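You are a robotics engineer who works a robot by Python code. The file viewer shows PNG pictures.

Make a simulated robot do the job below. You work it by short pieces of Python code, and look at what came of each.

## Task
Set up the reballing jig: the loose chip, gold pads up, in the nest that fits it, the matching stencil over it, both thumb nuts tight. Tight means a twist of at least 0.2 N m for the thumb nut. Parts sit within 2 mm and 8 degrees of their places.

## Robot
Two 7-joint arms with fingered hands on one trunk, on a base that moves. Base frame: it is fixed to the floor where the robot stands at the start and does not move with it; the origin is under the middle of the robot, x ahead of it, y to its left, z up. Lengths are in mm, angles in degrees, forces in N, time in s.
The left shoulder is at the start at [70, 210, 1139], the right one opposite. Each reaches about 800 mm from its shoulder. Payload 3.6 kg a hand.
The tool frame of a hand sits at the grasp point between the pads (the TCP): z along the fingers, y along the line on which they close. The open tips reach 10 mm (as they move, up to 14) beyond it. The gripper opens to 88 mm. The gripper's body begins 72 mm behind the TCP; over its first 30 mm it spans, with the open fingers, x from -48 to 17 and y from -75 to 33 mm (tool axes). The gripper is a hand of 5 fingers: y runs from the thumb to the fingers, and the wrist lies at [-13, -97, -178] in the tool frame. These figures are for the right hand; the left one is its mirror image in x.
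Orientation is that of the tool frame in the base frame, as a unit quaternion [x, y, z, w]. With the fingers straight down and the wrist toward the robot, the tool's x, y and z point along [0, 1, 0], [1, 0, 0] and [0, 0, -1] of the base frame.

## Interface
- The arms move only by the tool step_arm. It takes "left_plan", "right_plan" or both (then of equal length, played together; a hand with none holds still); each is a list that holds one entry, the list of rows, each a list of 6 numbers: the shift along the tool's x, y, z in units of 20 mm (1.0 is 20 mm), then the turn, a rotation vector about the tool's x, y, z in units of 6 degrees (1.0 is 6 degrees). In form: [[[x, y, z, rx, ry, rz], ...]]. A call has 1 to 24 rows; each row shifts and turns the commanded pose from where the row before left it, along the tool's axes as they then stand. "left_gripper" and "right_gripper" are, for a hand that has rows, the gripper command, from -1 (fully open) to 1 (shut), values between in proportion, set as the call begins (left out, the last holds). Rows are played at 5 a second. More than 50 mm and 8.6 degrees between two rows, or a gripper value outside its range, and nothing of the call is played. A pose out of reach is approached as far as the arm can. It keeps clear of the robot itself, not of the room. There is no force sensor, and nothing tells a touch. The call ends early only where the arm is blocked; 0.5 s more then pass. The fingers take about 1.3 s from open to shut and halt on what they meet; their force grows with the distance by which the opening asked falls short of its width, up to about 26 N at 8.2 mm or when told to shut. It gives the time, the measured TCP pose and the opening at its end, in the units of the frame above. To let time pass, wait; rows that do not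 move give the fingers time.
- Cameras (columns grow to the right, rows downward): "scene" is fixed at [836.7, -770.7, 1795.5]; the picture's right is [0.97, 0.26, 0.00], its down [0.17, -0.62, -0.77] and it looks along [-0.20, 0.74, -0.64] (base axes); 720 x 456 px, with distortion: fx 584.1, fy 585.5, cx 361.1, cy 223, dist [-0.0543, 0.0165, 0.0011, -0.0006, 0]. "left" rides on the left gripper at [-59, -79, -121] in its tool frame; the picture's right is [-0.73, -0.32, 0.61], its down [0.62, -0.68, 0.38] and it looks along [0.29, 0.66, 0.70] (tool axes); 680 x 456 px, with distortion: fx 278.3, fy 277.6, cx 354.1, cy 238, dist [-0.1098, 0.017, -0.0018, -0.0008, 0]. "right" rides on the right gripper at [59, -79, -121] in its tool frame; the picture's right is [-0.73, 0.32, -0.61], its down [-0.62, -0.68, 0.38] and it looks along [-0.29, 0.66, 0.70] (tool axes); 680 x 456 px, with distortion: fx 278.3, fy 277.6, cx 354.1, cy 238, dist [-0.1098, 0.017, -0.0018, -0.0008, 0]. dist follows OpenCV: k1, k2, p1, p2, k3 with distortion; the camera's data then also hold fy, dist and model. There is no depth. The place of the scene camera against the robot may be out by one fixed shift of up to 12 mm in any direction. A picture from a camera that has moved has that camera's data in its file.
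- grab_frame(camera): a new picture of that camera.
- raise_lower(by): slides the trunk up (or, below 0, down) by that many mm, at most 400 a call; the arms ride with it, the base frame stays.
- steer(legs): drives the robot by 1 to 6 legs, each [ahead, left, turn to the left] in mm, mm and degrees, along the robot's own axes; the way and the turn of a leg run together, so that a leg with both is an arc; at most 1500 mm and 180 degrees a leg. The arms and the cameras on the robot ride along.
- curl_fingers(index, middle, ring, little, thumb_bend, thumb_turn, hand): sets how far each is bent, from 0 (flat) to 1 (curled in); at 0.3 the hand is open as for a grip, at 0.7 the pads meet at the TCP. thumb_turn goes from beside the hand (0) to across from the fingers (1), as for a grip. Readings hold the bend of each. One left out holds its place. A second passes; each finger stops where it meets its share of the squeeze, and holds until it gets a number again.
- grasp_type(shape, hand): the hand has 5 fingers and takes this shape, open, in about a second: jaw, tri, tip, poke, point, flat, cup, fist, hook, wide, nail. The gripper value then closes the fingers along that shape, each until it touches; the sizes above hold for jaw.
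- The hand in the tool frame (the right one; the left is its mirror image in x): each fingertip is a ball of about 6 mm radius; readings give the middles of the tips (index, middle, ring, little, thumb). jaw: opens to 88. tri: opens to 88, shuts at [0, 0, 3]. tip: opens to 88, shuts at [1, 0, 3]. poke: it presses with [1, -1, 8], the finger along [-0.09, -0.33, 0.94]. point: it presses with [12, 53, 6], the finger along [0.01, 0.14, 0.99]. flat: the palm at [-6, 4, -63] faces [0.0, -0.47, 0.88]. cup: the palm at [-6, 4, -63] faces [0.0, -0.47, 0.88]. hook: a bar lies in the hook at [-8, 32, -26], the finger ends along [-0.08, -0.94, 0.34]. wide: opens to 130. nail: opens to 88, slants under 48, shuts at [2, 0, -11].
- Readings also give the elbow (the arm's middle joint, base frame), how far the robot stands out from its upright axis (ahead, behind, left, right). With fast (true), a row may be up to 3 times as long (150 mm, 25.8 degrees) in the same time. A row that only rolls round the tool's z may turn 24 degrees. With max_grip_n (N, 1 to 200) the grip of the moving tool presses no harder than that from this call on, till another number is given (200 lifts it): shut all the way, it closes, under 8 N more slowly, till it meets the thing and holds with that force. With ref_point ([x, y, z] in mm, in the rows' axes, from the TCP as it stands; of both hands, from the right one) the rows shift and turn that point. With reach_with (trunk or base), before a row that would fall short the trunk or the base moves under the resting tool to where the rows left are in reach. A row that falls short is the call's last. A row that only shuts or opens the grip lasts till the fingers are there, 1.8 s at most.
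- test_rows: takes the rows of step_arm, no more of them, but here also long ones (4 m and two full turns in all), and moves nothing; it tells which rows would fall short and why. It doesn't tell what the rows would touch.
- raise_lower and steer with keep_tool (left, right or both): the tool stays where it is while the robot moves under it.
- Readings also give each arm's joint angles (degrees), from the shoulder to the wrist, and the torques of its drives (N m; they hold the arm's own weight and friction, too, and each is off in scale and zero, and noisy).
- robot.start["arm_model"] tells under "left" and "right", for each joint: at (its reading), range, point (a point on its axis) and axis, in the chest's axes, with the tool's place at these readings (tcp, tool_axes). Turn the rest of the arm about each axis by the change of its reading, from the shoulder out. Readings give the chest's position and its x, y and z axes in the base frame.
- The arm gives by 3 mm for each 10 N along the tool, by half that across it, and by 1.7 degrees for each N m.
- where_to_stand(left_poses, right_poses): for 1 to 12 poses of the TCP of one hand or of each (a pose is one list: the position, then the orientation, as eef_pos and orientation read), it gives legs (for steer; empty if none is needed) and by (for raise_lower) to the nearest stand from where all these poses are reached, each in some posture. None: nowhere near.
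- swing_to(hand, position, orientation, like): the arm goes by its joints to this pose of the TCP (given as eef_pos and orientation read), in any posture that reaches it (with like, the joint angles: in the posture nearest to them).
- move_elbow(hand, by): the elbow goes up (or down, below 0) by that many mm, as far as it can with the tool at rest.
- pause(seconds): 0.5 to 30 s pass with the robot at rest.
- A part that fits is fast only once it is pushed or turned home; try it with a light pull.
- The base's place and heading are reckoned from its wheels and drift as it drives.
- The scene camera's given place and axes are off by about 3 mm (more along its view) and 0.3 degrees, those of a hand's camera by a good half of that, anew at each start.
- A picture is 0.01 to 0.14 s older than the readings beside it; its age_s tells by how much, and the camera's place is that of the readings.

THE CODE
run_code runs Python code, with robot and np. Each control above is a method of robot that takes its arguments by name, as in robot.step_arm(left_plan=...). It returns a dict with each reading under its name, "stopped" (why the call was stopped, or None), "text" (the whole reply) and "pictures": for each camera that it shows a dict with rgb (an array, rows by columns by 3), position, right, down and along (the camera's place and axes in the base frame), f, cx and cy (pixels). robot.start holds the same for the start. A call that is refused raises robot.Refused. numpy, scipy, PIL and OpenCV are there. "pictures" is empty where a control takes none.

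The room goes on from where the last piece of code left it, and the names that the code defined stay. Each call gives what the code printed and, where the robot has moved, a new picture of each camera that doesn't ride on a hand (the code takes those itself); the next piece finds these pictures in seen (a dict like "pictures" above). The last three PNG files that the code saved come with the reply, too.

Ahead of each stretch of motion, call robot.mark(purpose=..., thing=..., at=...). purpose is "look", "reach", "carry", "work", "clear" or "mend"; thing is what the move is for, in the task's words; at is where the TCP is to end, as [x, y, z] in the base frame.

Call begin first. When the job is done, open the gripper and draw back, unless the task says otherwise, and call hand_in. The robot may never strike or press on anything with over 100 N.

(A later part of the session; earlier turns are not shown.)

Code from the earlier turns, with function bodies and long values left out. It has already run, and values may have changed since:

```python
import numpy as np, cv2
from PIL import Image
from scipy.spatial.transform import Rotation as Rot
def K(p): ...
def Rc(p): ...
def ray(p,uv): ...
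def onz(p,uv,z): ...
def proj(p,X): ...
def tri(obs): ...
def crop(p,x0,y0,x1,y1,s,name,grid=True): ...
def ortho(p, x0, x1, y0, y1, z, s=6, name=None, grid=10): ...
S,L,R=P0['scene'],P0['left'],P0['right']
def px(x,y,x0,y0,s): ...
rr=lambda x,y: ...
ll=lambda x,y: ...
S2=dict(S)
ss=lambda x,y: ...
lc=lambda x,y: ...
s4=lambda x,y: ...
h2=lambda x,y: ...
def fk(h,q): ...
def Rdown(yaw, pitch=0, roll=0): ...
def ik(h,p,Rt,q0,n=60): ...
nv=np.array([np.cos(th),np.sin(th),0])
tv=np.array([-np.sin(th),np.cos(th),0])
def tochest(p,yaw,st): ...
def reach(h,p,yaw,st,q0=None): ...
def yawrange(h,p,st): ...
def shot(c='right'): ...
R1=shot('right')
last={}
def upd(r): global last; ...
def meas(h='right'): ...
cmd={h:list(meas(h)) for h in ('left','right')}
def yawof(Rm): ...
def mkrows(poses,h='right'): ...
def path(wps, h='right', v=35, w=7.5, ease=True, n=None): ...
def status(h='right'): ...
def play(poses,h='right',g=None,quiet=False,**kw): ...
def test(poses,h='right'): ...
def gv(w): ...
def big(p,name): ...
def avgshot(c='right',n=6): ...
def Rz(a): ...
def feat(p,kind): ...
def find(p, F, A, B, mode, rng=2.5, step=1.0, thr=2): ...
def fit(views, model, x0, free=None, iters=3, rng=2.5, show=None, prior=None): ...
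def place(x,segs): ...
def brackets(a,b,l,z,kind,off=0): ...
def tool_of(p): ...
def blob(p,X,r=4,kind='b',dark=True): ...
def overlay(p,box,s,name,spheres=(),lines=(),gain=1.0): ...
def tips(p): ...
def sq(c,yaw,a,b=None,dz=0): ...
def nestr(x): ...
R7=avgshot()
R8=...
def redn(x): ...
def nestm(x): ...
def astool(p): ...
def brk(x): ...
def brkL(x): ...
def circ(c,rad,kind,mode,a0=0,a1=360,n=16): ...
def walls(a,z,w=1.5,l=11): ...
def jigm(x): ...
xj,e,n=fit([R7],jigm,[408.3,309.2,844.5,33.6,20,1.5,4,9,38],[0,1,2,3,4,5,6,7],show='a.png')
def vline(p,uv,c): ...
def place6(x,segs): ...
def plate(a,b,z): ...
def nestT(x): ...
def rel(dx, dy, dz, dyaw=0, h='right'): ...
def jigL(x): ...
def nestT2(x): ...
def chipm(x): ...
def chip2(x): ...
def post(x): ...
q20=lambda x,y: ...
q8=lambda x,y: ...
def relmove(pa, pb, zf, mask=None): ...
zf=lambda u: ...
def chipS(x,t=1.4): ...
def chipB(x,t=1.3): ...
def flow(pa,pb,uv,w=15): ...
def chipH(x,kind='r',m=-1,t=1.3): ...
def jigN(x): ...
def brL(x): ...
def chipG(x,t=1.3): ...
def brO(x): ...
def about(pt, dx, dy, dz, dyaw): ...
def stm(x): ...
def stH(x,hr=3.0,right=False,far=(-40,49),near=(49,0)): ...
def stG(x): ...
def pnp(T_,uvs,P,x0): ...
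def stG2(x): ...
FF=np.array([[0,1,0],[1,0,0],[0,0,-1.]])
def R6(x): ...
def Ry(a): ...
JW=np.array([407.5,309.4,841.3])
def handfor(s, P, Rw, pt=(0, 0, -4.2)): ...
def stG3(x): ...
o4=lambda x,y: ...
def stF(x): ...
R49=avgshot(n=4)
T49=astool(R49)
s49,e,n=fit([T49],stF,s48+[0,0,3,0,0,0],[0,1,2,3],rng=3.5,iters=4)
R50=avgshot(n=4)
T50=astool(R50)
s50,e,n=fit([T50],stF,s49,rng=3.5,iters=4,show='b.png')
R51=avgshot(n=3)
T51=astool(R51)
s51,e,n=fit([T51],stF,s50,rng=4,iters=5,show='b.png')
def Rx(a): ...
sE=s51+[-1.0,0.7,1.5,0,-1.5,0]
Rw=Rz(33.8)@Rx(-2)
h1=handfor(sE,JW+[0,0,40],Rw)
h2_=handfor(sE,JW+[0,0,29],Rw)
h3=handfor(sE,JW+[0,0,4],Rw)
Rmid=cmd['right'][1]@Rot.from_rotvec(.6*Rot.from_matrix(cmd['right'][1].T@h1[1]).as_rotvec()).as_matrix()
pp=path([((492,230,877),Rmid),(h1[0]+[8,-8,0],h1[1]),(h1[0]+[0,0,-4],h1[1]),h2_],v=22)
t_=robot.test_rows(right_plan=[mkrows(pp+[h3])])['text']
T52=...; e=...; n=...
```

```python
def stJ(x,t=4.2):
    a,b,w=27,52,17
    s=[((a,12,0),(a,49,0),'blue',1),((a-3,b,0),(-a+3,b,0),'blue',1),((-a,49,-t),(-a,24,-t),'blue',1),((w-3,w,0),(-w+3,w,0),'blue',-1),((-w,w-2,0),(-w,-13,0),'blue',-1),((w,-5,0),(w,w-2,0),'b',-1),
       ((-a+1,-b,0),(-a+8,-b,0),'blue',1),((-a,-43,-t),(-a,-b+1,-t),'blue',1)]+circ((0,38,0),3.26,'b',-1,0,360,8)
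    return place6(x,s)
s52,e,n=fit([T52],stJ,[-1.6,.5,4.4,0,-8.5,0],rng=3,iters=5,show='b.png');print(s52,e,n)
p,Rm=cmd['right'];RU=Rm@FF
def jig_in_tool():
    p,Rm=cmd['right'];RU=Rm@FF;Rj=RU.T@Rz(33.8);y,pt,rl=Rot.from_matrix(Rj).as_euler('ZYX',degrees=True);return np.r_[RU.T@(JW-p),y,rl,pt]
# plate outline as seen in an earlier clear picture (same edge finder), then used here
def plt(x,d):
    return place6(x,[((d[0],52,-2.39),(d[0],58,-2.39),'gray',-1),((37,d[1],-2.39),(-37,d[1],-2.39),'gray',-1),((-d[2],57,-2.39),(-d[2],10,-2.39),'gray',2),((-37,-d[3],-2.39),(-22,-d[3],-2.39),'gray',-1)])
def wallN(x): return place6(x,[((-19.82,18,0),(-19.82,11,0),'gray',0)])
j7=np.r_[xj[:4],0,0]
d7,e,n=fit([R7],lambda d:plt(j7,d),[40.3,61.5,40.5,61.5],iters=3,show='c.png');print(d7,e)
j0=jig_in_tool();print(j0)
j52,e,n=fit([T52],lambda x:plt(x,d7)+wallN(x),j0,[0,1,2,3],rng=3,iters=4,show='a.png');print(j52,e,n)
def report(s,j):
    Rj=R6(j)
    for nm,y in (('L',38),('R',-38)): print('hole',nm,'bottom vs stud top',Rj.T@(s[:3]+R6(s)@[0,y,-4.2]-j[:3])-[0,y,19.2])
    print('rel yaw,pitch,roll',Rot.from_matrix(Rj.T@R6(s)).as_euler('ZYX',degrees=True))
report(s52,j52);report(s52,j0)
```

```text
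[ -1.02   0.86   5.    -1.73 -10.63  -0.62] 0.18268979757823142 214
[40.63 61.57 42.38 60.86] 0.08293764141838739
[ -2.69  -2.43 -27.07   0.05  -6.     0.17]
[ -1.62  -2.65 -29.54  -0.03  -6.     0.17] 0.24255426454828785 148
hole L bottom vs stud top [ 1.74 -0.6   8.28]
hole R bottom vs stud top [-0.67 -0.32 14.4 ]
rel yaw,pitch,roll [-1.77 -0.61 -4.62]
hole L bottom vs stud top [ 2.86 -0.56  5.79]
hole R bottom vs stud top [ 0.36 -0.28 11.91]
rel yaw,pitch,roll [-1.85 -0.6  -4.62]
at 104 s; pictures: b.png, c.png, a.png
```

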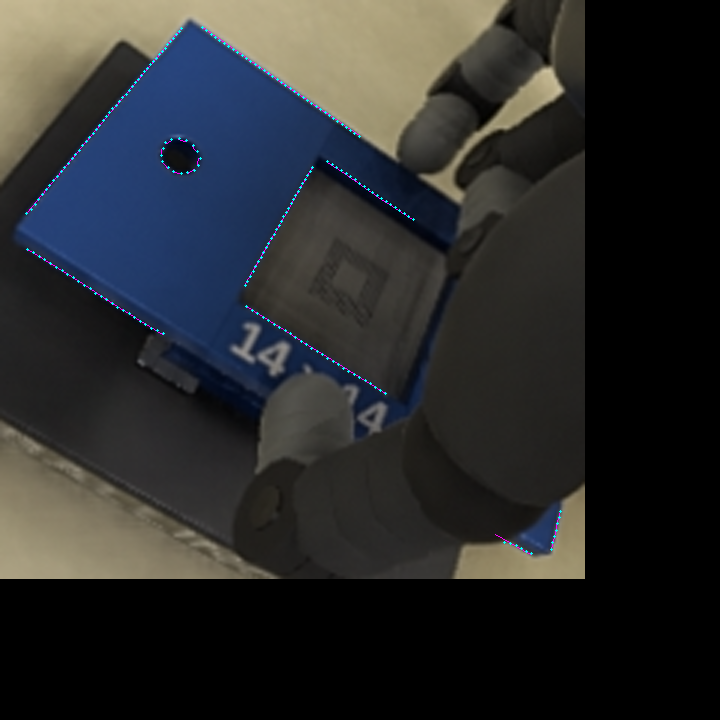

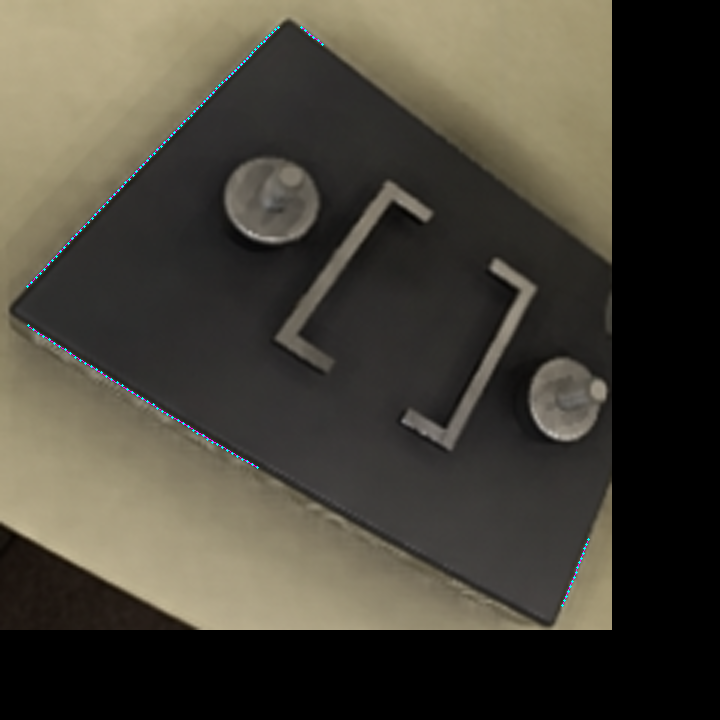

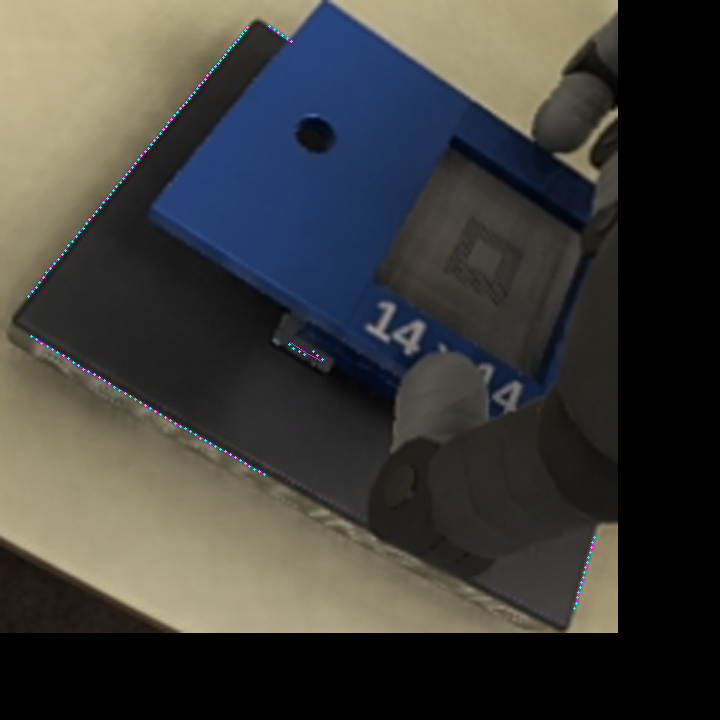

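```python
def hand_on_jig(s,j,P,Rrel,pt=(0,0,-4.2)):
    # hand pose that brings point pt of the held thing to P (jig axes) with relative turn Rrel; s and j both seen from the present pose
    p,Rm=cmd['right'];RU=Rm@FF;Rj=RU@R6(j);pj=p+RU@np.array(j[:3])
    return handfor(s,pj+Rj@np.array(P,float),Rj@Rrel,pt)
tgt=hand_on_jig(s52,j52,(0,0,19.2+1.7+1.6),Rx(-2.5));print(tgt[0]-cmd['right'][0])
r=play(path([tgt],v=4,w=1.5,ease=False))
R53=avgshot(n=3);T53=astool(R53)
s53,e,n=fit([T53],stJ,s52,rng=3,iters=5);print(s53,e,n)
j0=jig_in_tool();print(j0)
j53,e,n=fit([T53],lambda x:plt(x,d7)+wallN(x),j0+[1,0,-2,0,0,0],[0,1,2,3],rng=3,iters=4);print(j53,e,n)
report(s53,j53)
def ring(c,Rm,rad): t=np.linspace(0,2*np.pi,30);return np.array(c)+rad*np.c_[np.cos(t),np.sin(t),0*t]@Rm.T
def holeview(T_,s,j,name):
    c=s[:3]+R6(s)@[0,38,0];uv=proj(T_,c)[0].astype(int)
    box=(uv[0]-16,uv[1]-16,uv[0]+16,uv[1]+16)
    a=overlay(T_,box,20,None,[],[],2.2)
    b=overlay(T_,box,20,None,[],[ring(c,R6(s),3.26),ring(s[:3]+R6(s)@[0,38,-4.2],R6(s),3.26),ring(j[:3]+R6(j)@[0,38,19.2],R6(j),2.4)],2.2)
    Image.fromarray(np.hstack([a,b])).save(name)
holeview(T53,s53,j53,'b.png');overlay(R53,(170,150,420,420),4,'a.png',[],[],1.5);
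```

```text
[-0.74  0.14 -8.04]
t 104.7 stop None pos [409.4 308.3 861.8] cmd [409.2 310.6 860.4] yaw 35.7 roterr [ 0.01 -0.35  0.22] w 45.2 tips [-0.4, 29.9, -11.4] [1.4, -28.8, -10.9]
[ -0.9    0.76   5.05  -1.65 -12.45  -0.64] 0.1501537075020395 211
[ -1.95  -2.76 -18.95  -1.65  -8.13  -0.61]
[ -1.11  -2.88 -19.79  -1.84  -8.13  -0.61] 0.24070560478332437 144
hole L bottom vs stud top [ 0.24 -0.32 -1.14]
hole R bottom vs stud top [ 0.47 -0.11  4.58]
rel yaw,pitch,roll [ 0.18 -0.06 -4.32]
at 105 s; pictures: scene, b.png, a.png
```

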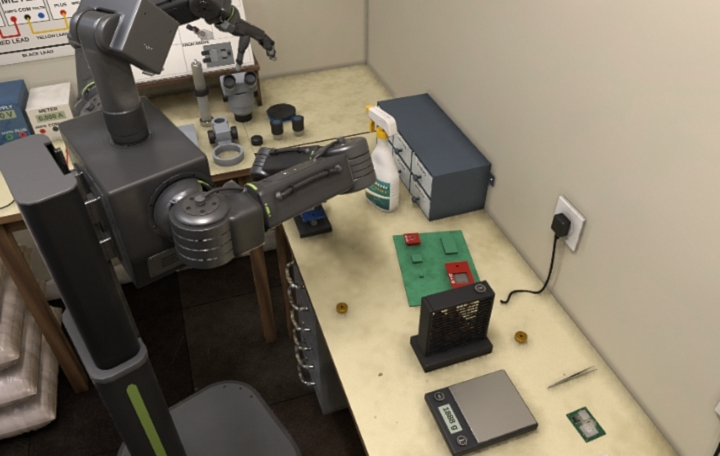

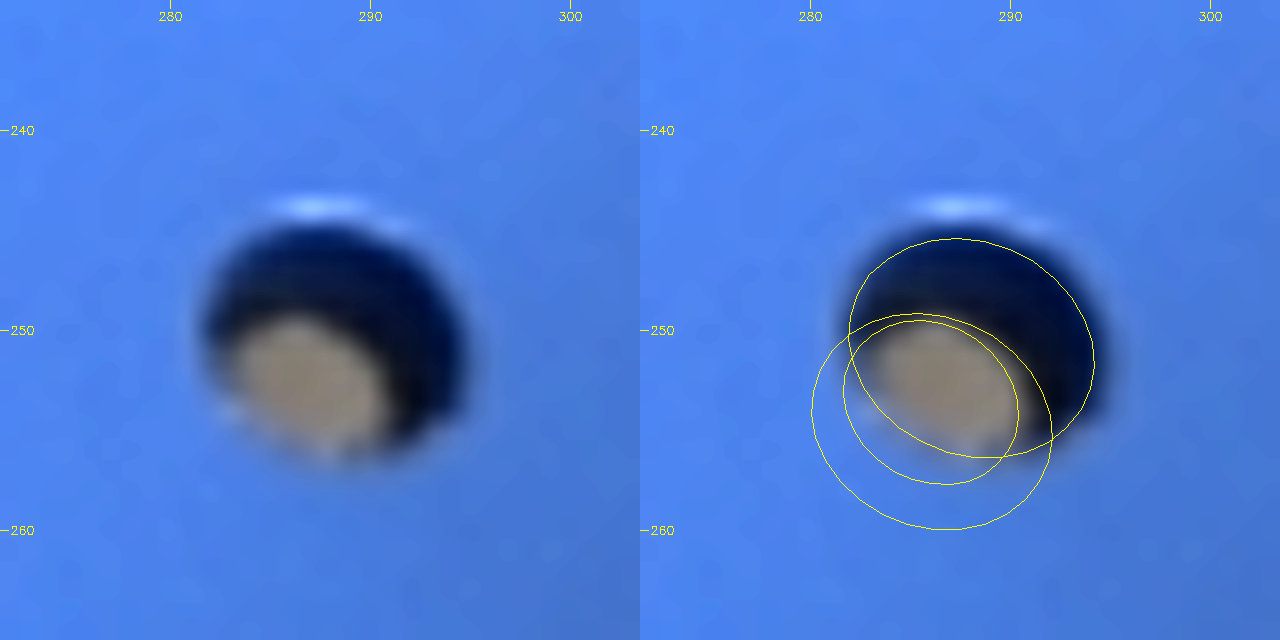

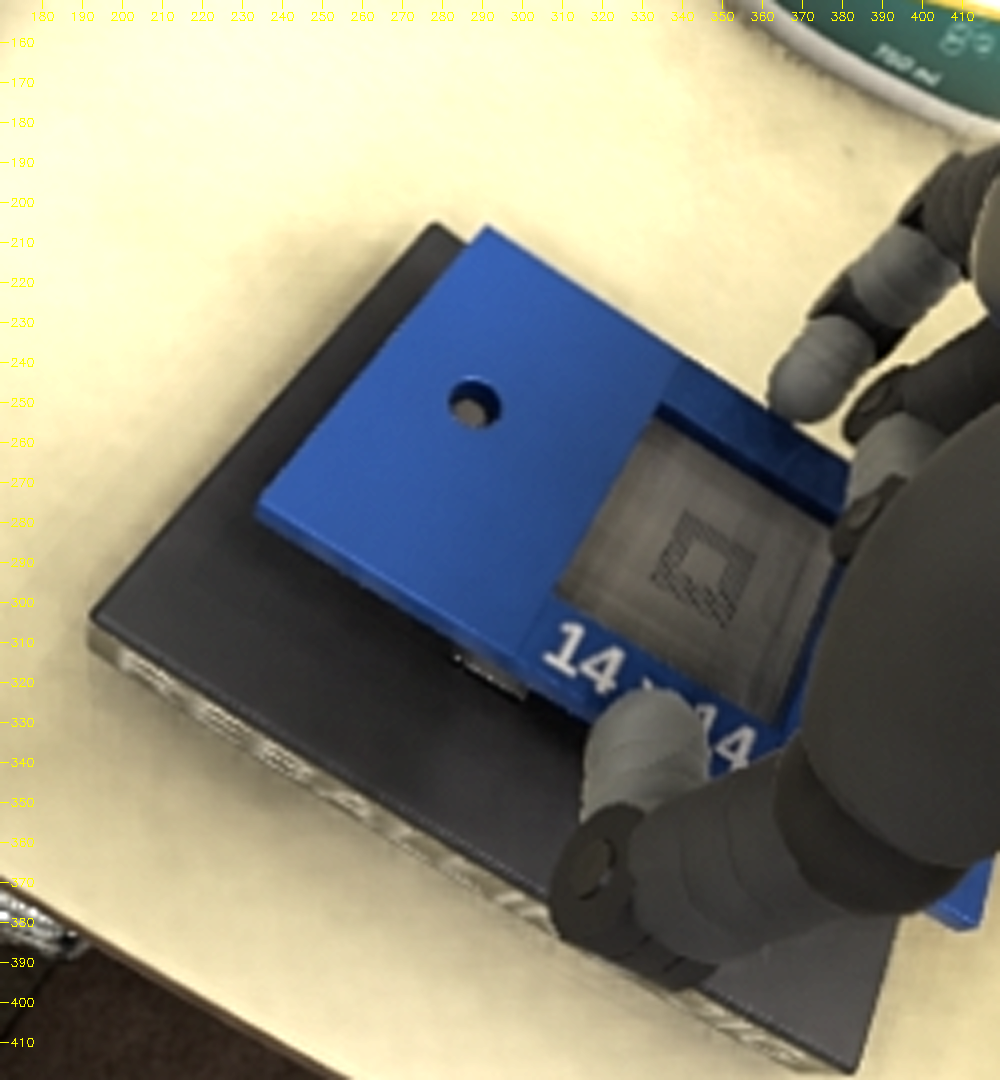

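```python
def mv(dx,dy,dz,h='right'):
    # shift in jig axes, turn unchanged
    return (cmd[h][0]+Rz(33.8)@np.array([dx,dy,dz],float),cmd[h][1])
r=play([mv(-.3,.15,-2.5),mv(-.3,.15,-5.5),mv(-.3,.15,-8.5)])
R54=avgshot(n=3);T54=astool(R54)
s54,e,n=fit([T54],stJ,s53,rng=3,iters=5);print(s54,e,n)
j0=jig_in_tool();print(j0)
j54,e,n=fit([T54],lambda x:plt(x,d7),j0+[.8,0,-.8,0,0,0],[0,1,2,3],rng=3,iters=4);print(j54,e,n)
report(s54,j54)
holeview(T54,s54,j54,'b.png');overlay(R54,(170,150,420,420),4,'a.png',[],[],1.5);
```

```text
t 105.8 stop None pos [408.9 309.6 854.7] cmd [408.8 310.6 851.9] yaw 35.8 roterr [-0.04 -0.2   0.23] w 45.3 tips [-0.4, 29.9, -11.4] [1.4, -28.8, -10.9]
[ -0.81   0.5    5.11  -1.19 -10.02  -0.88] 0.24956446812557337 210
[ -1.71  -1.71 -10.51  -1.65  -8.13  -0.61]
[ -1.15  -2.41 -11.58  -1.79  -8.13  -0.61] 0.12316593804040082 137
hole L bottom vs stud top [ 0.09  0.37 -7.72]
hole R bottom vs stud top [ 0.81  0.42 -5.22]
rel yaw,pitch,roll [ 0.56 -0.35 -1.88]
at 106 s; pictures: scene, b.png, a.png
```

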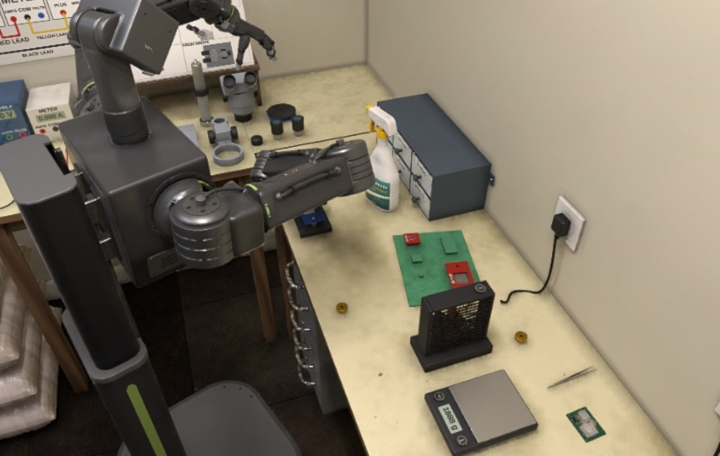

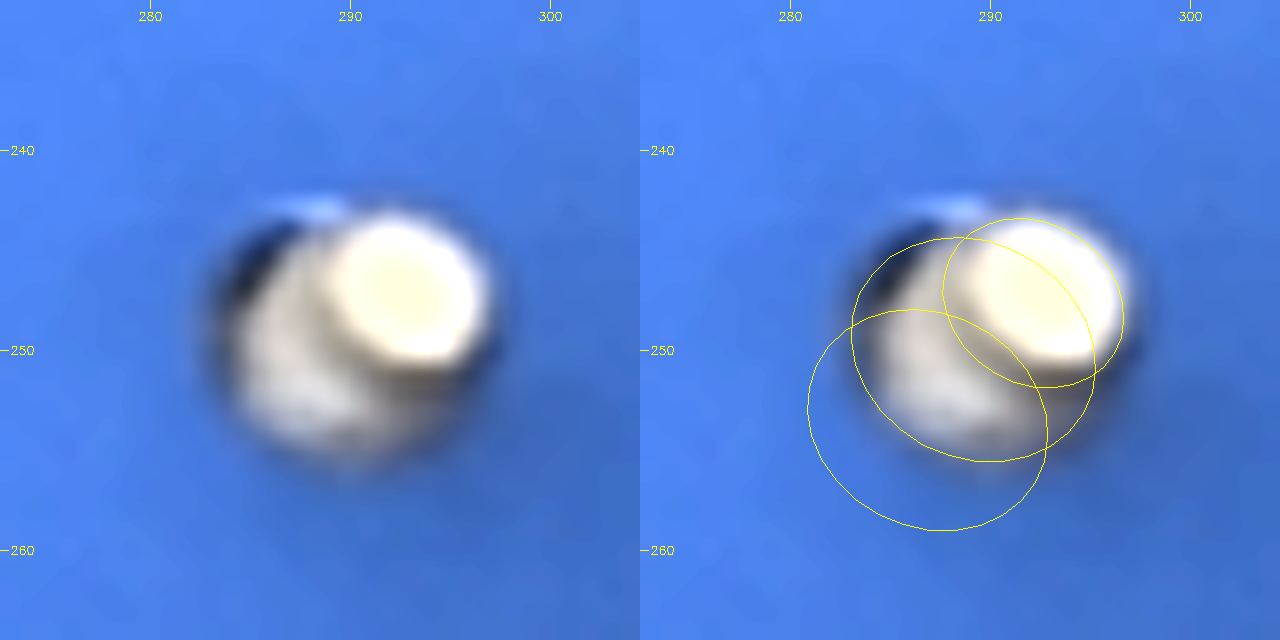

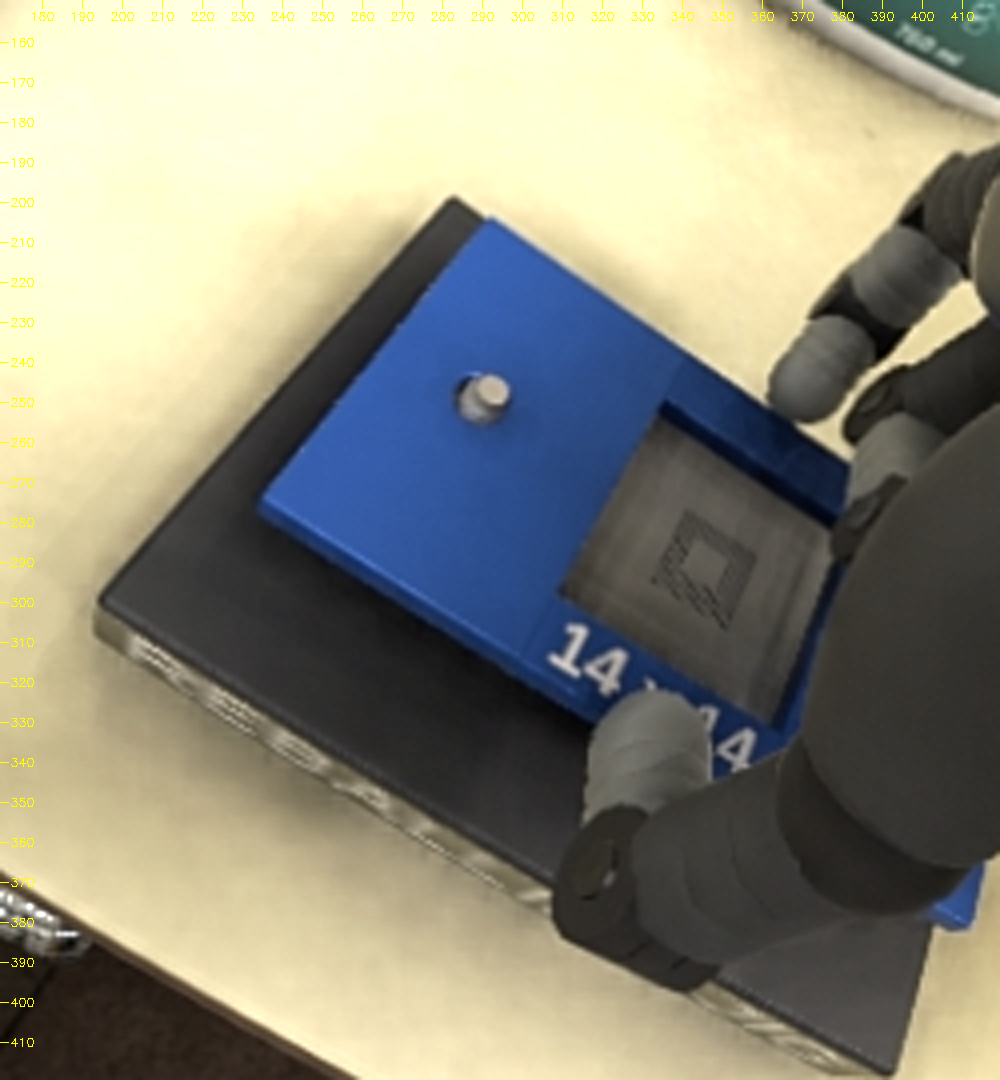

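```python
r=play([mv(-.2,-.3,-3.2),mv(-.2,-.3,-6),mv(-.2,-.3,-8.0)])
R55=avgshot(n=3);T55=astool(R55)
s55,e,n=fit([T55],stJ,s54,rng=3,iters=5);print(s55,e,n)
j0=jig_in_tool();print(j0)
j55,e,n=fit([T55],lambda x:plt(x,d7),j0+[.6,-.5,-1,0,0,0],[0,1,2,3],rng=3,iters=4);print(j55,e,n)
report(s55,j55)
overlay(R55,(170,150,420,420),4,'a.png',[],[],1.5);
```

```text
t 106.8 stop None pos [409.4 308.4 847.5] cmd [408.8 310.2 843.9] yaw 35.7 roterr [ 0.07 -0.25  0.22] w 45.3 tips [-0.4, 29.9, -11.4] [1.4, -28.8, -10.9]
[-0.8   0.58  5.38 -1.34 -8.38 -1.37] 0.24150799881823418 199
[-1.55 -0.29 -2.63 -1.65 -8.13 -0.61]
[-1.33 -1.34 -4.58 -1.78 -8.13 -0.61] 0.12082606672601091 140
hole L bottom vs stud top [  0.42   0.49 -13.43]
hole R bottom vs stud top [  0.85   0.49 -13.11]
rel yaw,pitch,roll [ 0.33 -0.81 -0.24]
at 107 s; pictures: scene, a.png
```

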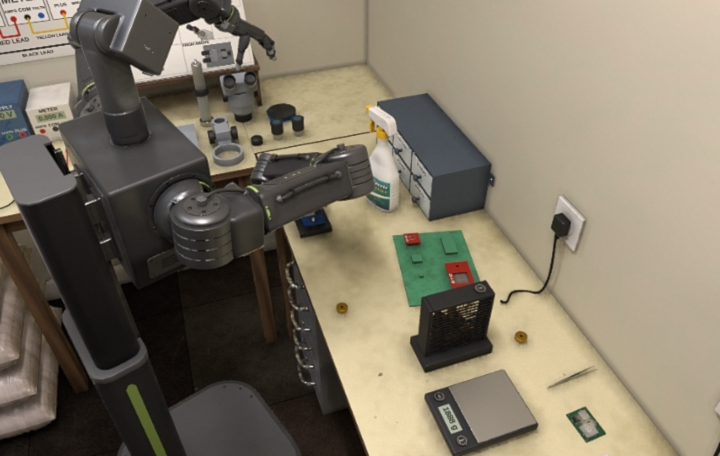

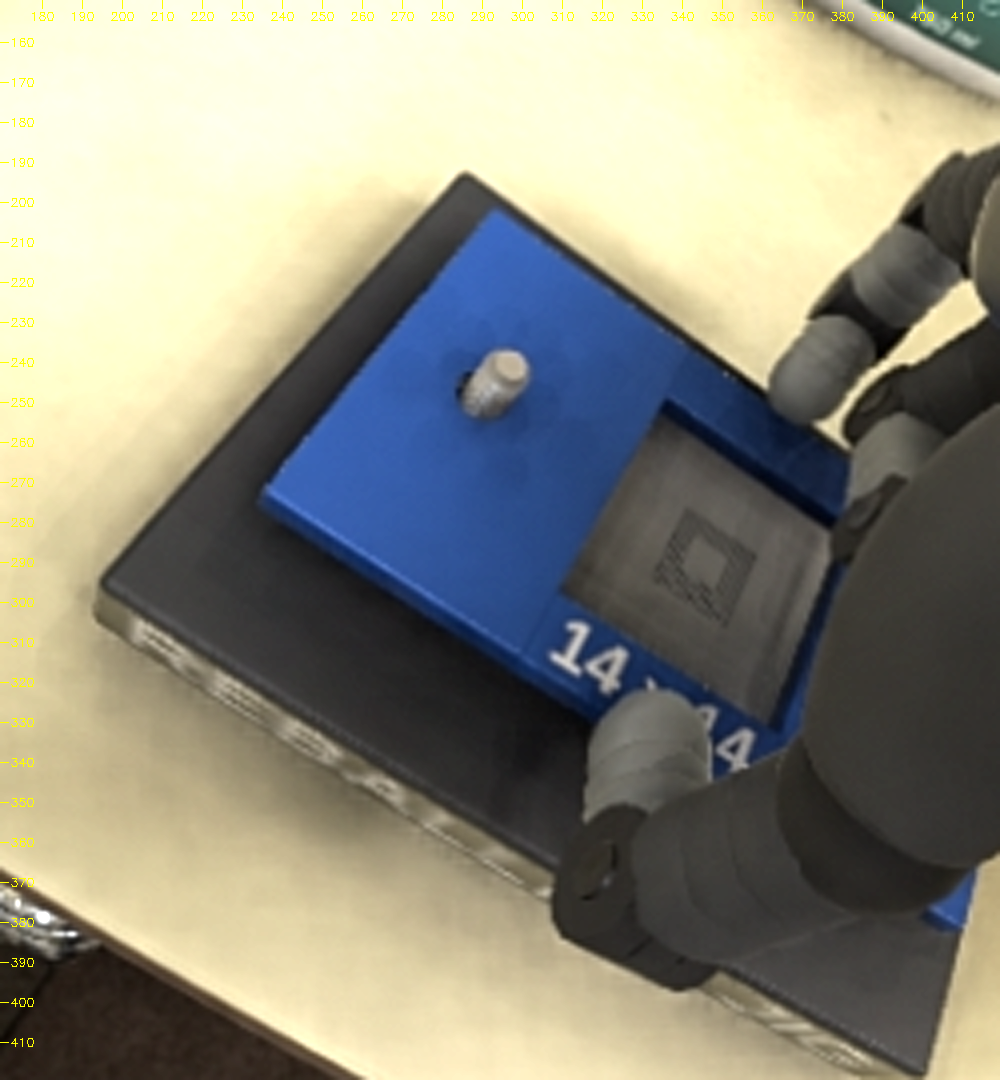

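```python
robot.mark(purpose='clear',thing='stencil',at=[409,310,885])
r=play([mv(0,0,0.8)],g=gv(60))
p=cmd['right'][0]
r=play(path([(p+[0,0,12],cmd['right'][1]),(p+Rz(33.8)@[12,-18,42],Rdown(40))],v=16,w=4))
R56=avgshot();T56=astool(R56)
overlay(R56,(120,170,400,420),4,'a.png',[],[],1.4)
Image.fromarray(np.hstack([overlay(R8,(405,385,455,440),12,None,[],[],1.2),overlay(R8,(425,120,458,156),18,None,[],[],1.2)[:660].repeat(1,0)[:648].tolist()+[[[0,0,0]]*594]*12]).astype('u1')).save('b.png')
```

```text
t 108.5 stop None pos [408.7 308.3 846.3] cmd [408.8 310.2 844.7] yaw 35.7 roterr [ 0.07 -0.25  0.22] w 60.3 tips [-1.2, 36.2, -3.1] [1.3, -35.6, -5.4]
t 110.1 stop None pos [428.6 301.4 888.3] cmd [428.8 302.  886.7] yaw 39.9 roterr [-0.   -0.   -0.05] w 60.3 tips [-1.2, 36.2, -3.1] [1.3, -35.6, -5.4]
at 110 s; pictures: scene, a.png, b.png
```

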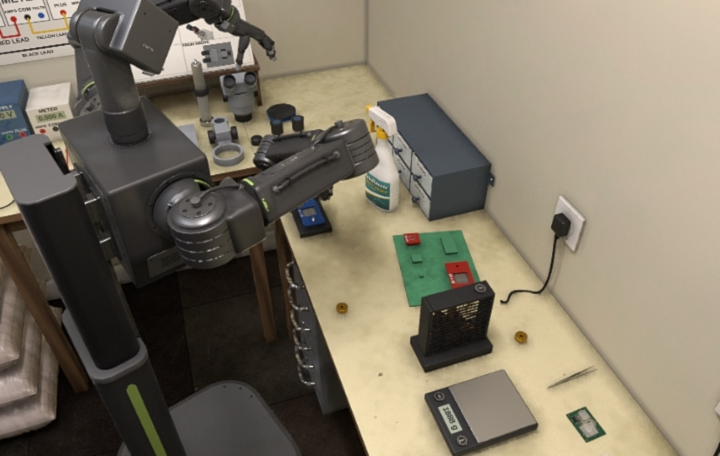

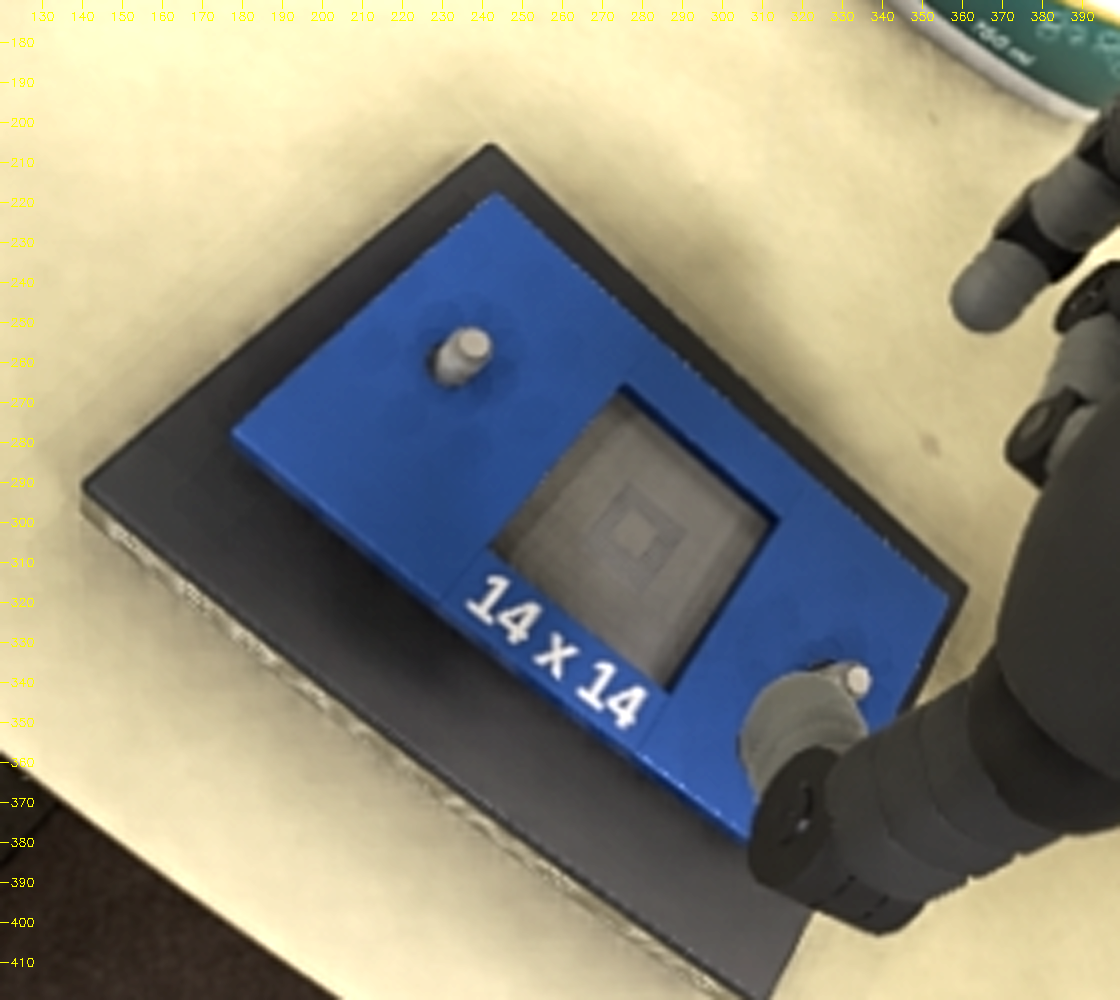

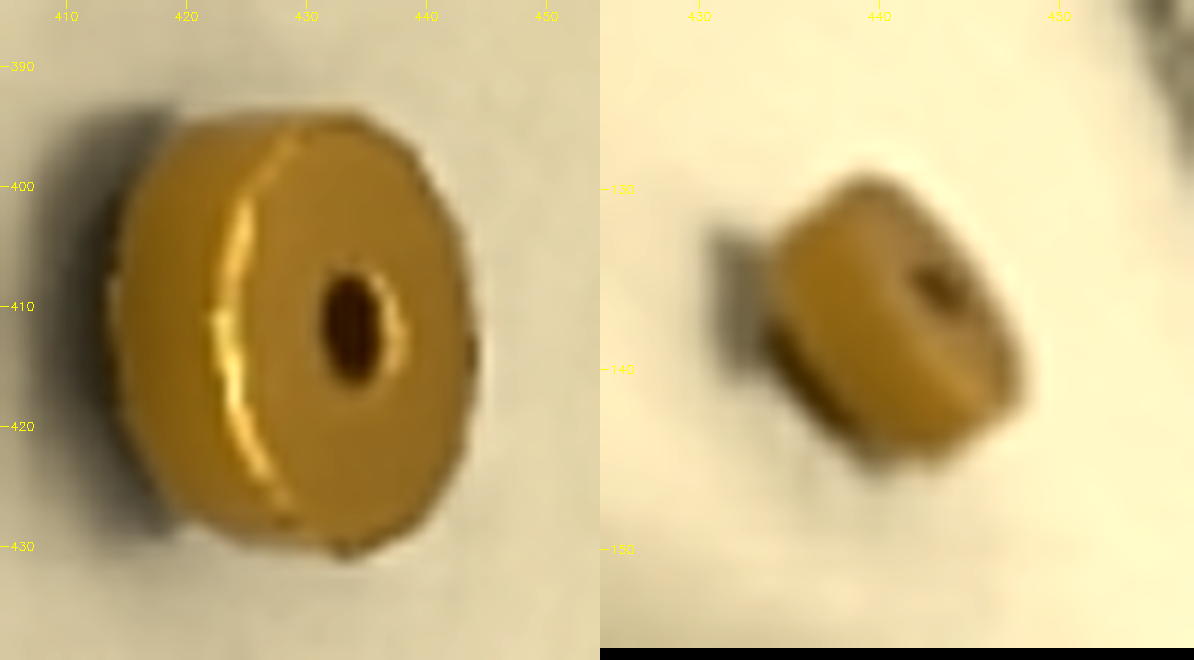

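```python
def stA(x):
    a,b,w=27,52,17
    return place6(x,[((a,-49,0),(a,49,0),'blue',1),((a-3,b,0),(-a+3,b,0),'blue',1),((-a,49,-4.2),(-a,-40,-4.2),'blue',1),((w-3,w,0),(-w+3,w,0),'blue',-1),((-w,w-2,0),(-w,-13,0),'blue',-1),((w,-15,0),(w,w-2,0),'b',-1),((12,-b,0),(a-3,-b,0),'blue',1)])
s56,e,n=fit([R56],stA,[409.5,310,852.5,33.8,0,0],rng=4,iters=5,show='a.png');print(s56,e,n)
def pltA(x): return place6(x,[((d7[0],-55,-2.39),(d7[0],58,-2.39),'gray',-1),((37,d7[1],-2.39),(-37,d7[1],-2.39),'gray',-1),((-37,-d7[3],-2.39),(-25,-d7[3],-2.39),'gray',-1),((22,-d7[3],-2.39),(37,-d7[3],-2.39),'gray',-1)])
j56,e,n=fit([R56],pltA,[409.3,309.7,843.5,33.8,0,0],[0,1,2,3],rng=4,iters=5);print(j56,e,n)
for y,rr_ in ((38,5),(-38,4)):
    c=j56[:3]+Rz(j56[3])@[0,y,19.2];uv=blob(R56,c,rr_,'r',dark=False);print('stud',c,proj(R56,c),uv,vline(R56,uv,c))
print(tool_of(R56)[0],cmd['right'][0])
n1=tri([(R8,(434.2,411.9)),(R,(141.3,251.7)),(L,(614.7,147))]);print('nut1',n1)
n2=tri([(R8,(443.3,135.4)),(R1,h2(799,850)),(L,h2(899,141)),(S2,s4(1044,783))]);print('nut2',n2)
zt=n1[0][2]
a=onz(R8,(433,393.9),zt);b=onz(R8,(433.5,431),zt);print('dia',np.linalg.norm(a-b))
e_=onz(R8,(423.2,411.3),zt);print('rim',e_,vline(R8,(413.8,410.5),e_))
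a=onz(R8,(434,407.2),zt);b=onz(R8,(434.3,416.8),zt);print('hole',np.linalg.norm(a-b))
print(last['right_joint angles'],last['chest position'])
st=(np.array(last['chest position'])@nv,np.array(last['chest position'])@tv,52.8,last['chest position'][2]-1139.8);print(st)
for h in ('right','left'): print(h,yawrange(h,(430,278,860),st),yawrange(h,(388,341,860),st))
```

```text
[408.03 309.11 851.59  34.51  -0.3    0.54] 0.3212116838498374 328
[408.21 308.43 841.76  33.86   0.     0.  ] 0.12787782331642375 212
stud [387.04 339.99 860.96] [[238.11 255.44]] [237.47 255.53] [386.9  340.17 860.38]
stud [429.38 276.88 860.96] [[334.15 339.22]] [334.16 339.41] [429.36 276.76 860.93]
[428.07 301.78 888.44] [428.81 301.96 886.73]
nut1 (array([573.  ,  37.4 , 834.76]), [1.08, 0.92, 1.38])
nut2 (array([952.66,  54.33, 836.93]), [3.05, 2.04, 2.02, 0.51])
dia 25.37936670127603
rim [570.74  51.08 834.76] [570.96  51.13 825.83]
hole 6.5796262088892625
[94.0, -1.5, -117.3, 100.7, 55.1, -81.1, 125.3] [213.5, -100.5, 1195.4]
(np.float64(122.56495598747857), np.float64(-201.64407148187482), 52.8, 55.600000000000136)
right [-2.200000000000003, 222.8] [27.799999999999997, 192.8]
left [-132.2, 122.8] [-117.2, 137.8]
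at 110 s; pictures: a.png
```

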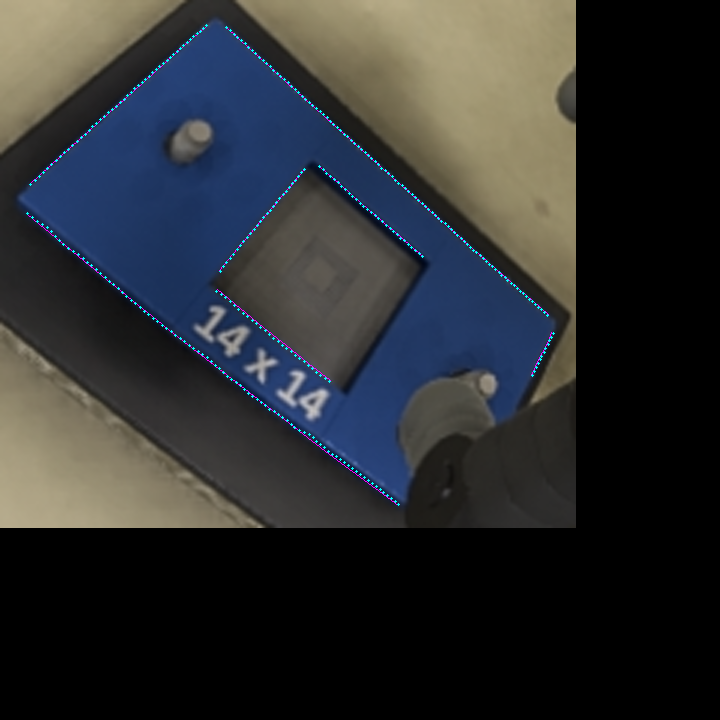

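```python
STUD={'R':np.array([429.4,276.8,860.8])-[-.3,0,1.7],'L':np.array([386.9,340.1,860.6])-[-.3,0,1.7]}
robot.mark(purpose='reach',thing='thumb nut',at=[573,37,833])
pp=path([((520,170,895),Rdown(62)),((573,38,872),Rdown(85))],v=38,w=8)
t_=robot.test_rows(right_plan=[mkrows(pp+[(np.array([573,38,830.]),Rdown(85))])])['text'];print(t_,len(pp))
if t_.startswith('every row'):
    r=upd(robot.grasp_type(shape='tri',hand='right'))
    r=play(pp,g=gv(42));print(r['right_joint angles'],r['right_fingertips'],r['right_elbow'])
    R57=avgshot();T57=astool(R57);print(tool_of(R57)[0])
    overlay(R57,(260,220,400,360),7,'a.png',[],[],1.2)
```

```text
right hand would fall short: row 9 (row 9: joint 4 at its end (1 is at the shoulder); short by 25.0 mm and 4.0 degrees; another posture of the arm reaches the last pose; with reach_with the robot looks for a place from which the rows are in reach)
right fingertips at the last pose, as now bent (base frame): [[576.0, 73.0, 834.0], [580.0, 33.0, 870.0], [594.0, 29.0, 877.0], [602.0, 27.0, 883.0], [569.0, 1.0, 836.0]] 10
at 110 s; pictures: scene
```

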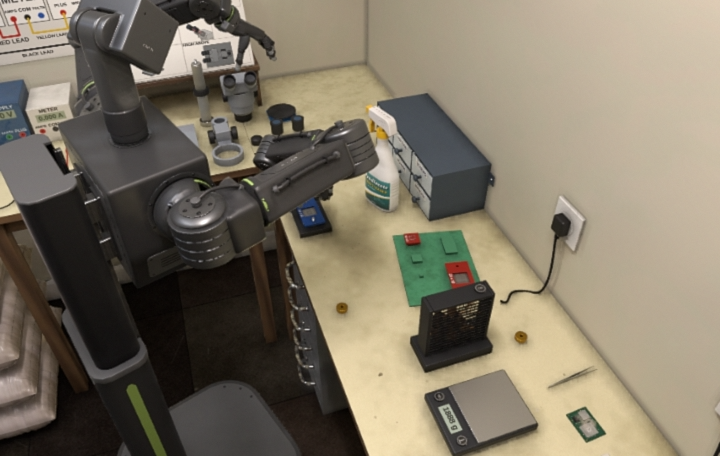

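```python
for yw in (100,110,120,135):
    pp=path([((500,200,890),Rdown(40+.55*(yw-40))),((560,80,875),Rdown(yw-3)),((573,38,864),Rdown(yw))],v=38,w=8.4)
    t_=robot.test_rows(right_plan=[mkrows(pp+[(np.array([573,38,830.]),Rdown(yw))])])['text'];print(yw,t_[:200],len(pp))
```

```text
100 every row is in reach
right fingertips at the last pose, as now bent (base frame): [[567.0, 73.0, 835.0], [581.0, 35.0, 871.0], [595.0, 35.0, 878.0], [604.0, 36.0, 884.0], [579.0, 2.0, 837.0]] 11
110 every row is in reach
right fingertips at the last pose, as now bent (base frame): [[561.0, 71.0, 835.0], [581.0, 37.0, 871.0], [595.0, 39.0, 878.0], [604.0, 41.0, 884.0], [584.0, 3.0, 837.0]] 11
120 every row is in reach
right fingertips at the last pose, as now bent (base frame): [[555.0, 68.0, 835.0], [581.0, 38.0, 871.0], [594.0, 42.0, 878.0], [603.0, 46.0, 884.0], [590.0, 5.0, 837.0]] 12
135 every row is in reach
right fingertips at the last pose, as now bent (base frame): [[548.0, 63.0, 834.0], [580.0, 40.0, 870.0], [592.0, 48.0, 877.0], [599.0, 53.0, 883.0], [598.0, 11.0, 836.0]] 14
at 110 s; pictures: scene
```

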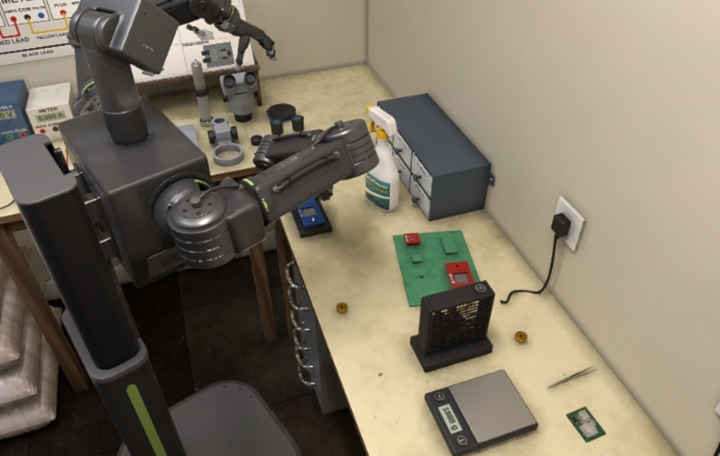

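```python
yw=115
pp=path([((500,200,890),Rdown(40+.55*(yw-40))),((560,80,875),Rdown(yw-3)),((573,38,862),Rdown(yw))],v=38,w=8.2)
r=upd(robot.grasp_type(shape='tri',hand='right'))
r=play(pp,g=gv(42));print(r['right_joint angles'],r['right_fingertips'],r['right_elbow'])
R57=avgshot();T57=astool(R57);print(tool_of(R57)[0])
overlay(R57,(270,230,400,360),8,'a.png',[],[],1.2);
```

```text
t 114.1 stop None pos [573.9  37.7 863.9] cmd [573.  38. 862.] yaw 114.7 roterr [ 0.22  0.05 -0.29] w 41.5 tips [7.2, 27.7, 3.8] [0.0, -26.7, 3.2]
[109.1, 76.0, -146.9, 135.4, 60.3, -23.4, 4.8] [[7.2, 27.7, 3.8], [-7.4, 27.0, 3.5], [-20.9, -6.1, -47.0], [-30.2, -6.4, -52.2], [0.0, -26.7, 3.2]] [713.3, -279.8, 1194.9]
[574.19  37.57 866.33]
at 114 s; pictures: scene, a.png
```

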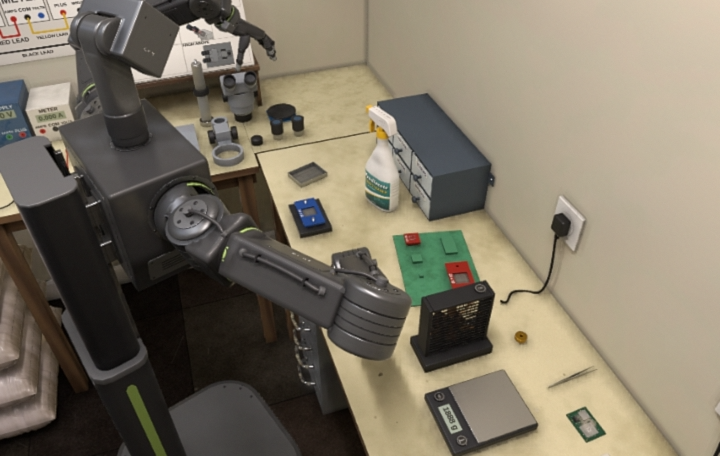

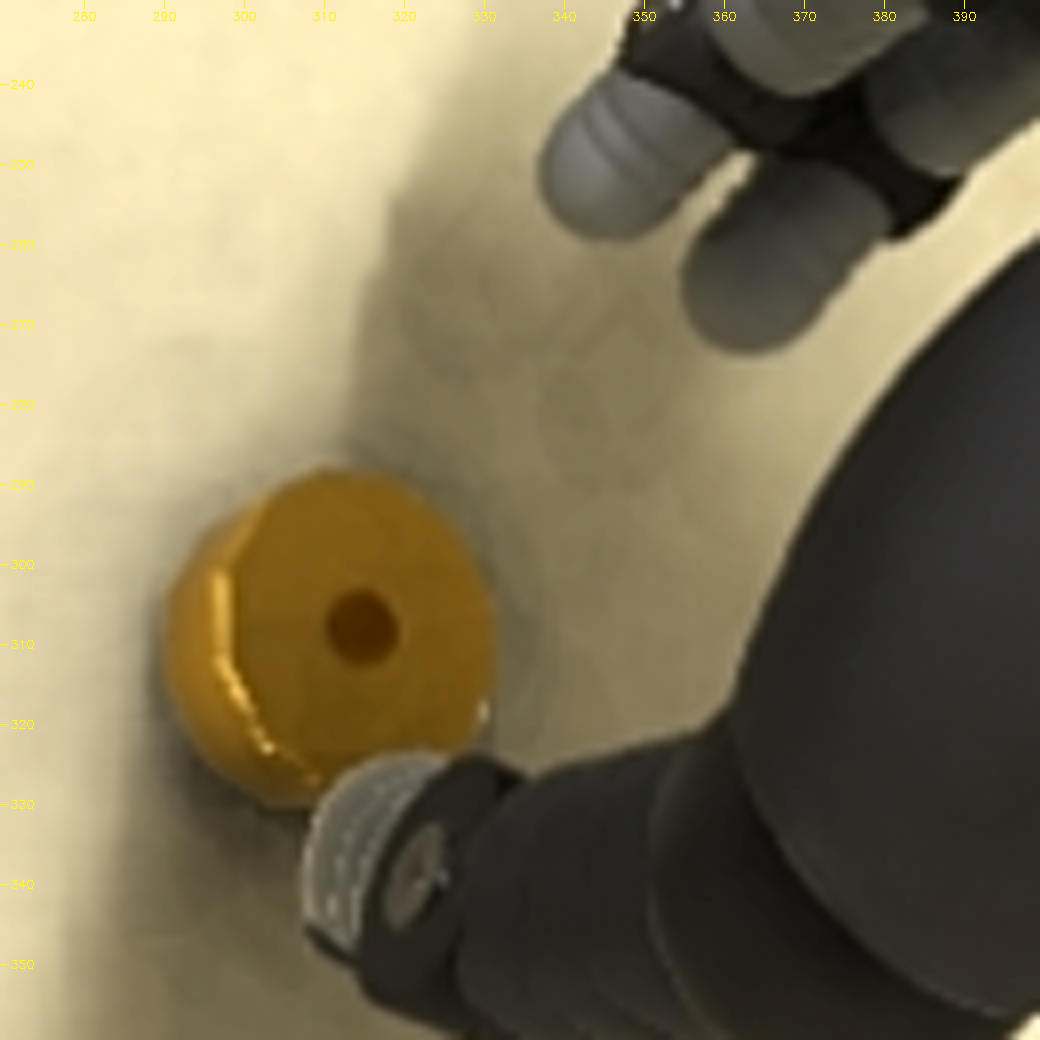

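```python
def holeuv(p,uv0,r=6):
    F=feat(p,'r');uv=np.array(uv0,float)
    for it in range(4):
        x0_,y0_=int(round(uv[0])),int(round(uv[1]));W=F[y0_-r-3:y0_+r+4,x0_-r-3:x0_+r+4];yy,xx=np.mgrid[y0_-r-3:y0_+r+4,x0_-r-3:x0_+r+4]
        d=np.hypot(xx-uv[0],yy-uv[1]);bg=np.median(W[(d>r)&(d<r+2)]);fg=np.median(W[d<2.5]);w=np.clip((bg-W)/(bg-fg),0,1);w=np.clip((w-.2)/.6,0,1)*(d<=r)
        uv=np.array([(w*xx).sum(),(w*yy).sum()])/w.sum()
    return uv,np.sqrt(w.sum()/np.pi)
u57,rad=holeuv(R57,(314.8,308));print(u57,rad)
print(tri([(R57,u57),(R8,(434.2,411.9))]),tri([(R57,u57),(R8,(434.2,411.9)),(R,(141.3,251.7)),(L,(614.7,147))]))
def nutm(x,far=(-100,50),near=(70,185)):
    # x,y,z top, radius, rim height, hole radius
    return place([*x[:3],0],circ((0,0,0),x[3],'b',1,*far,10)+circ((0,0,-x[4]),x[3],'b',1,*near,8)+circ((0,0,0),x[5],'r',-1,0,360,8))
def nutm(x,far=(-100,45),near=(70,190)):
    return place([*x[:3],0],circ((0,0,0),x[3],'b',-1,*far,10)+circ((0,0,-x[4]),x[3],'b',-1,*near,8)+circ((0,0,0),x[5],'r',-1,0,360,8))
for z in (-28,-29.5,-31):
    print(*fit([T57],nutm,[*onz(T57,u57,z),12.5,9,3.1],[0,1,3,4,5],iters=4,show='a.png'))
```

```text
[314.7  308.23] 4.489947229642394
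(array([575.39,  35.99, 832.64]), [1.36, 1.36]) (array([574.28,  36.51, 833.4 ]), [2.48, 0.57, 2.36, 1.34])
[ -4.99   0.65 -28.    12.15   8.13   2.88] 0.27931254150687695 50
[ -4.24   0.06 -29.5   12.27   8.27   2.91] 0.28415550538484985 50
[ -3.49  -0.53 -31.    12.38   8.41   2.95] 0.2866681195794286 50
at 114 s; pictures: a.png
```

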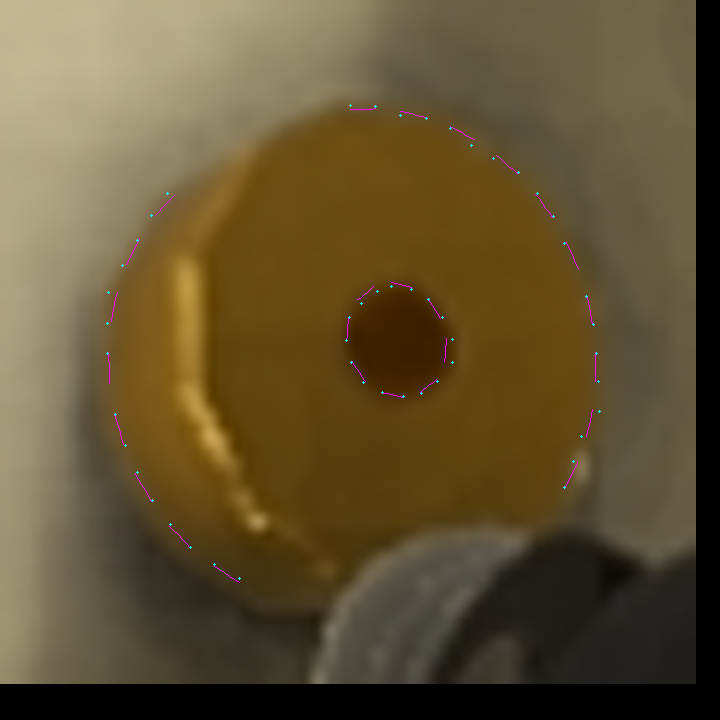

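```python
r=play(path([rel(-3,-.5,-16),rel(-3,-.5,-30.3)],v=12));print(r['right_joint torques'])
R58=avgshot();T58=astool(R58);print(tool_of(R58)[0])
u58,rad=holeuv(R58,proj(T58,[-1,.4,.3])[0],7);print(u58,rad,onz(T58,u58,.3))
def nutT(x,far=(-60,45),near=(70,160),R_=12.3,h=8.35):
    return place6(x,circ((0,0,0),R_,'b',-1,*far,8)+circ((0,0,-h),R_,'b',-1,*near,6)+circ((0,0,0),2.92,'r',-1,0,360,8))
print(*fit([T58],nutT,[*onz(T58,u58,.3),0,0,0],[0,1,2],iters=4,show='b.png'))
overlay(R58,(290,225,400,360),8,'a.png',tips(R58),[],1.3);
```

```text
t 115.5 stop None pos [574.9  33.8 834.8] cmd [574.7  35.5 831.7] yaw 114.7 roterr [ 0.11  0.02 -0.29] w 41.5 tips [7.2, 27.7, 3.8] [0.0, -26.7, 3.2]
[5.47, 0.3, 5.13, 2.18, -0.16, 0.57, 0.03]
[576.    35.01 835.18]
[344.93 290.27] 4.90377725270755 [0.15 0.16 0.3 ]
[ 3.14 -2.04 -4.68  0.    0.    0.  ] 0.4463858699788907 44
at 115 s; pictures: scene, b.png, a.png
```

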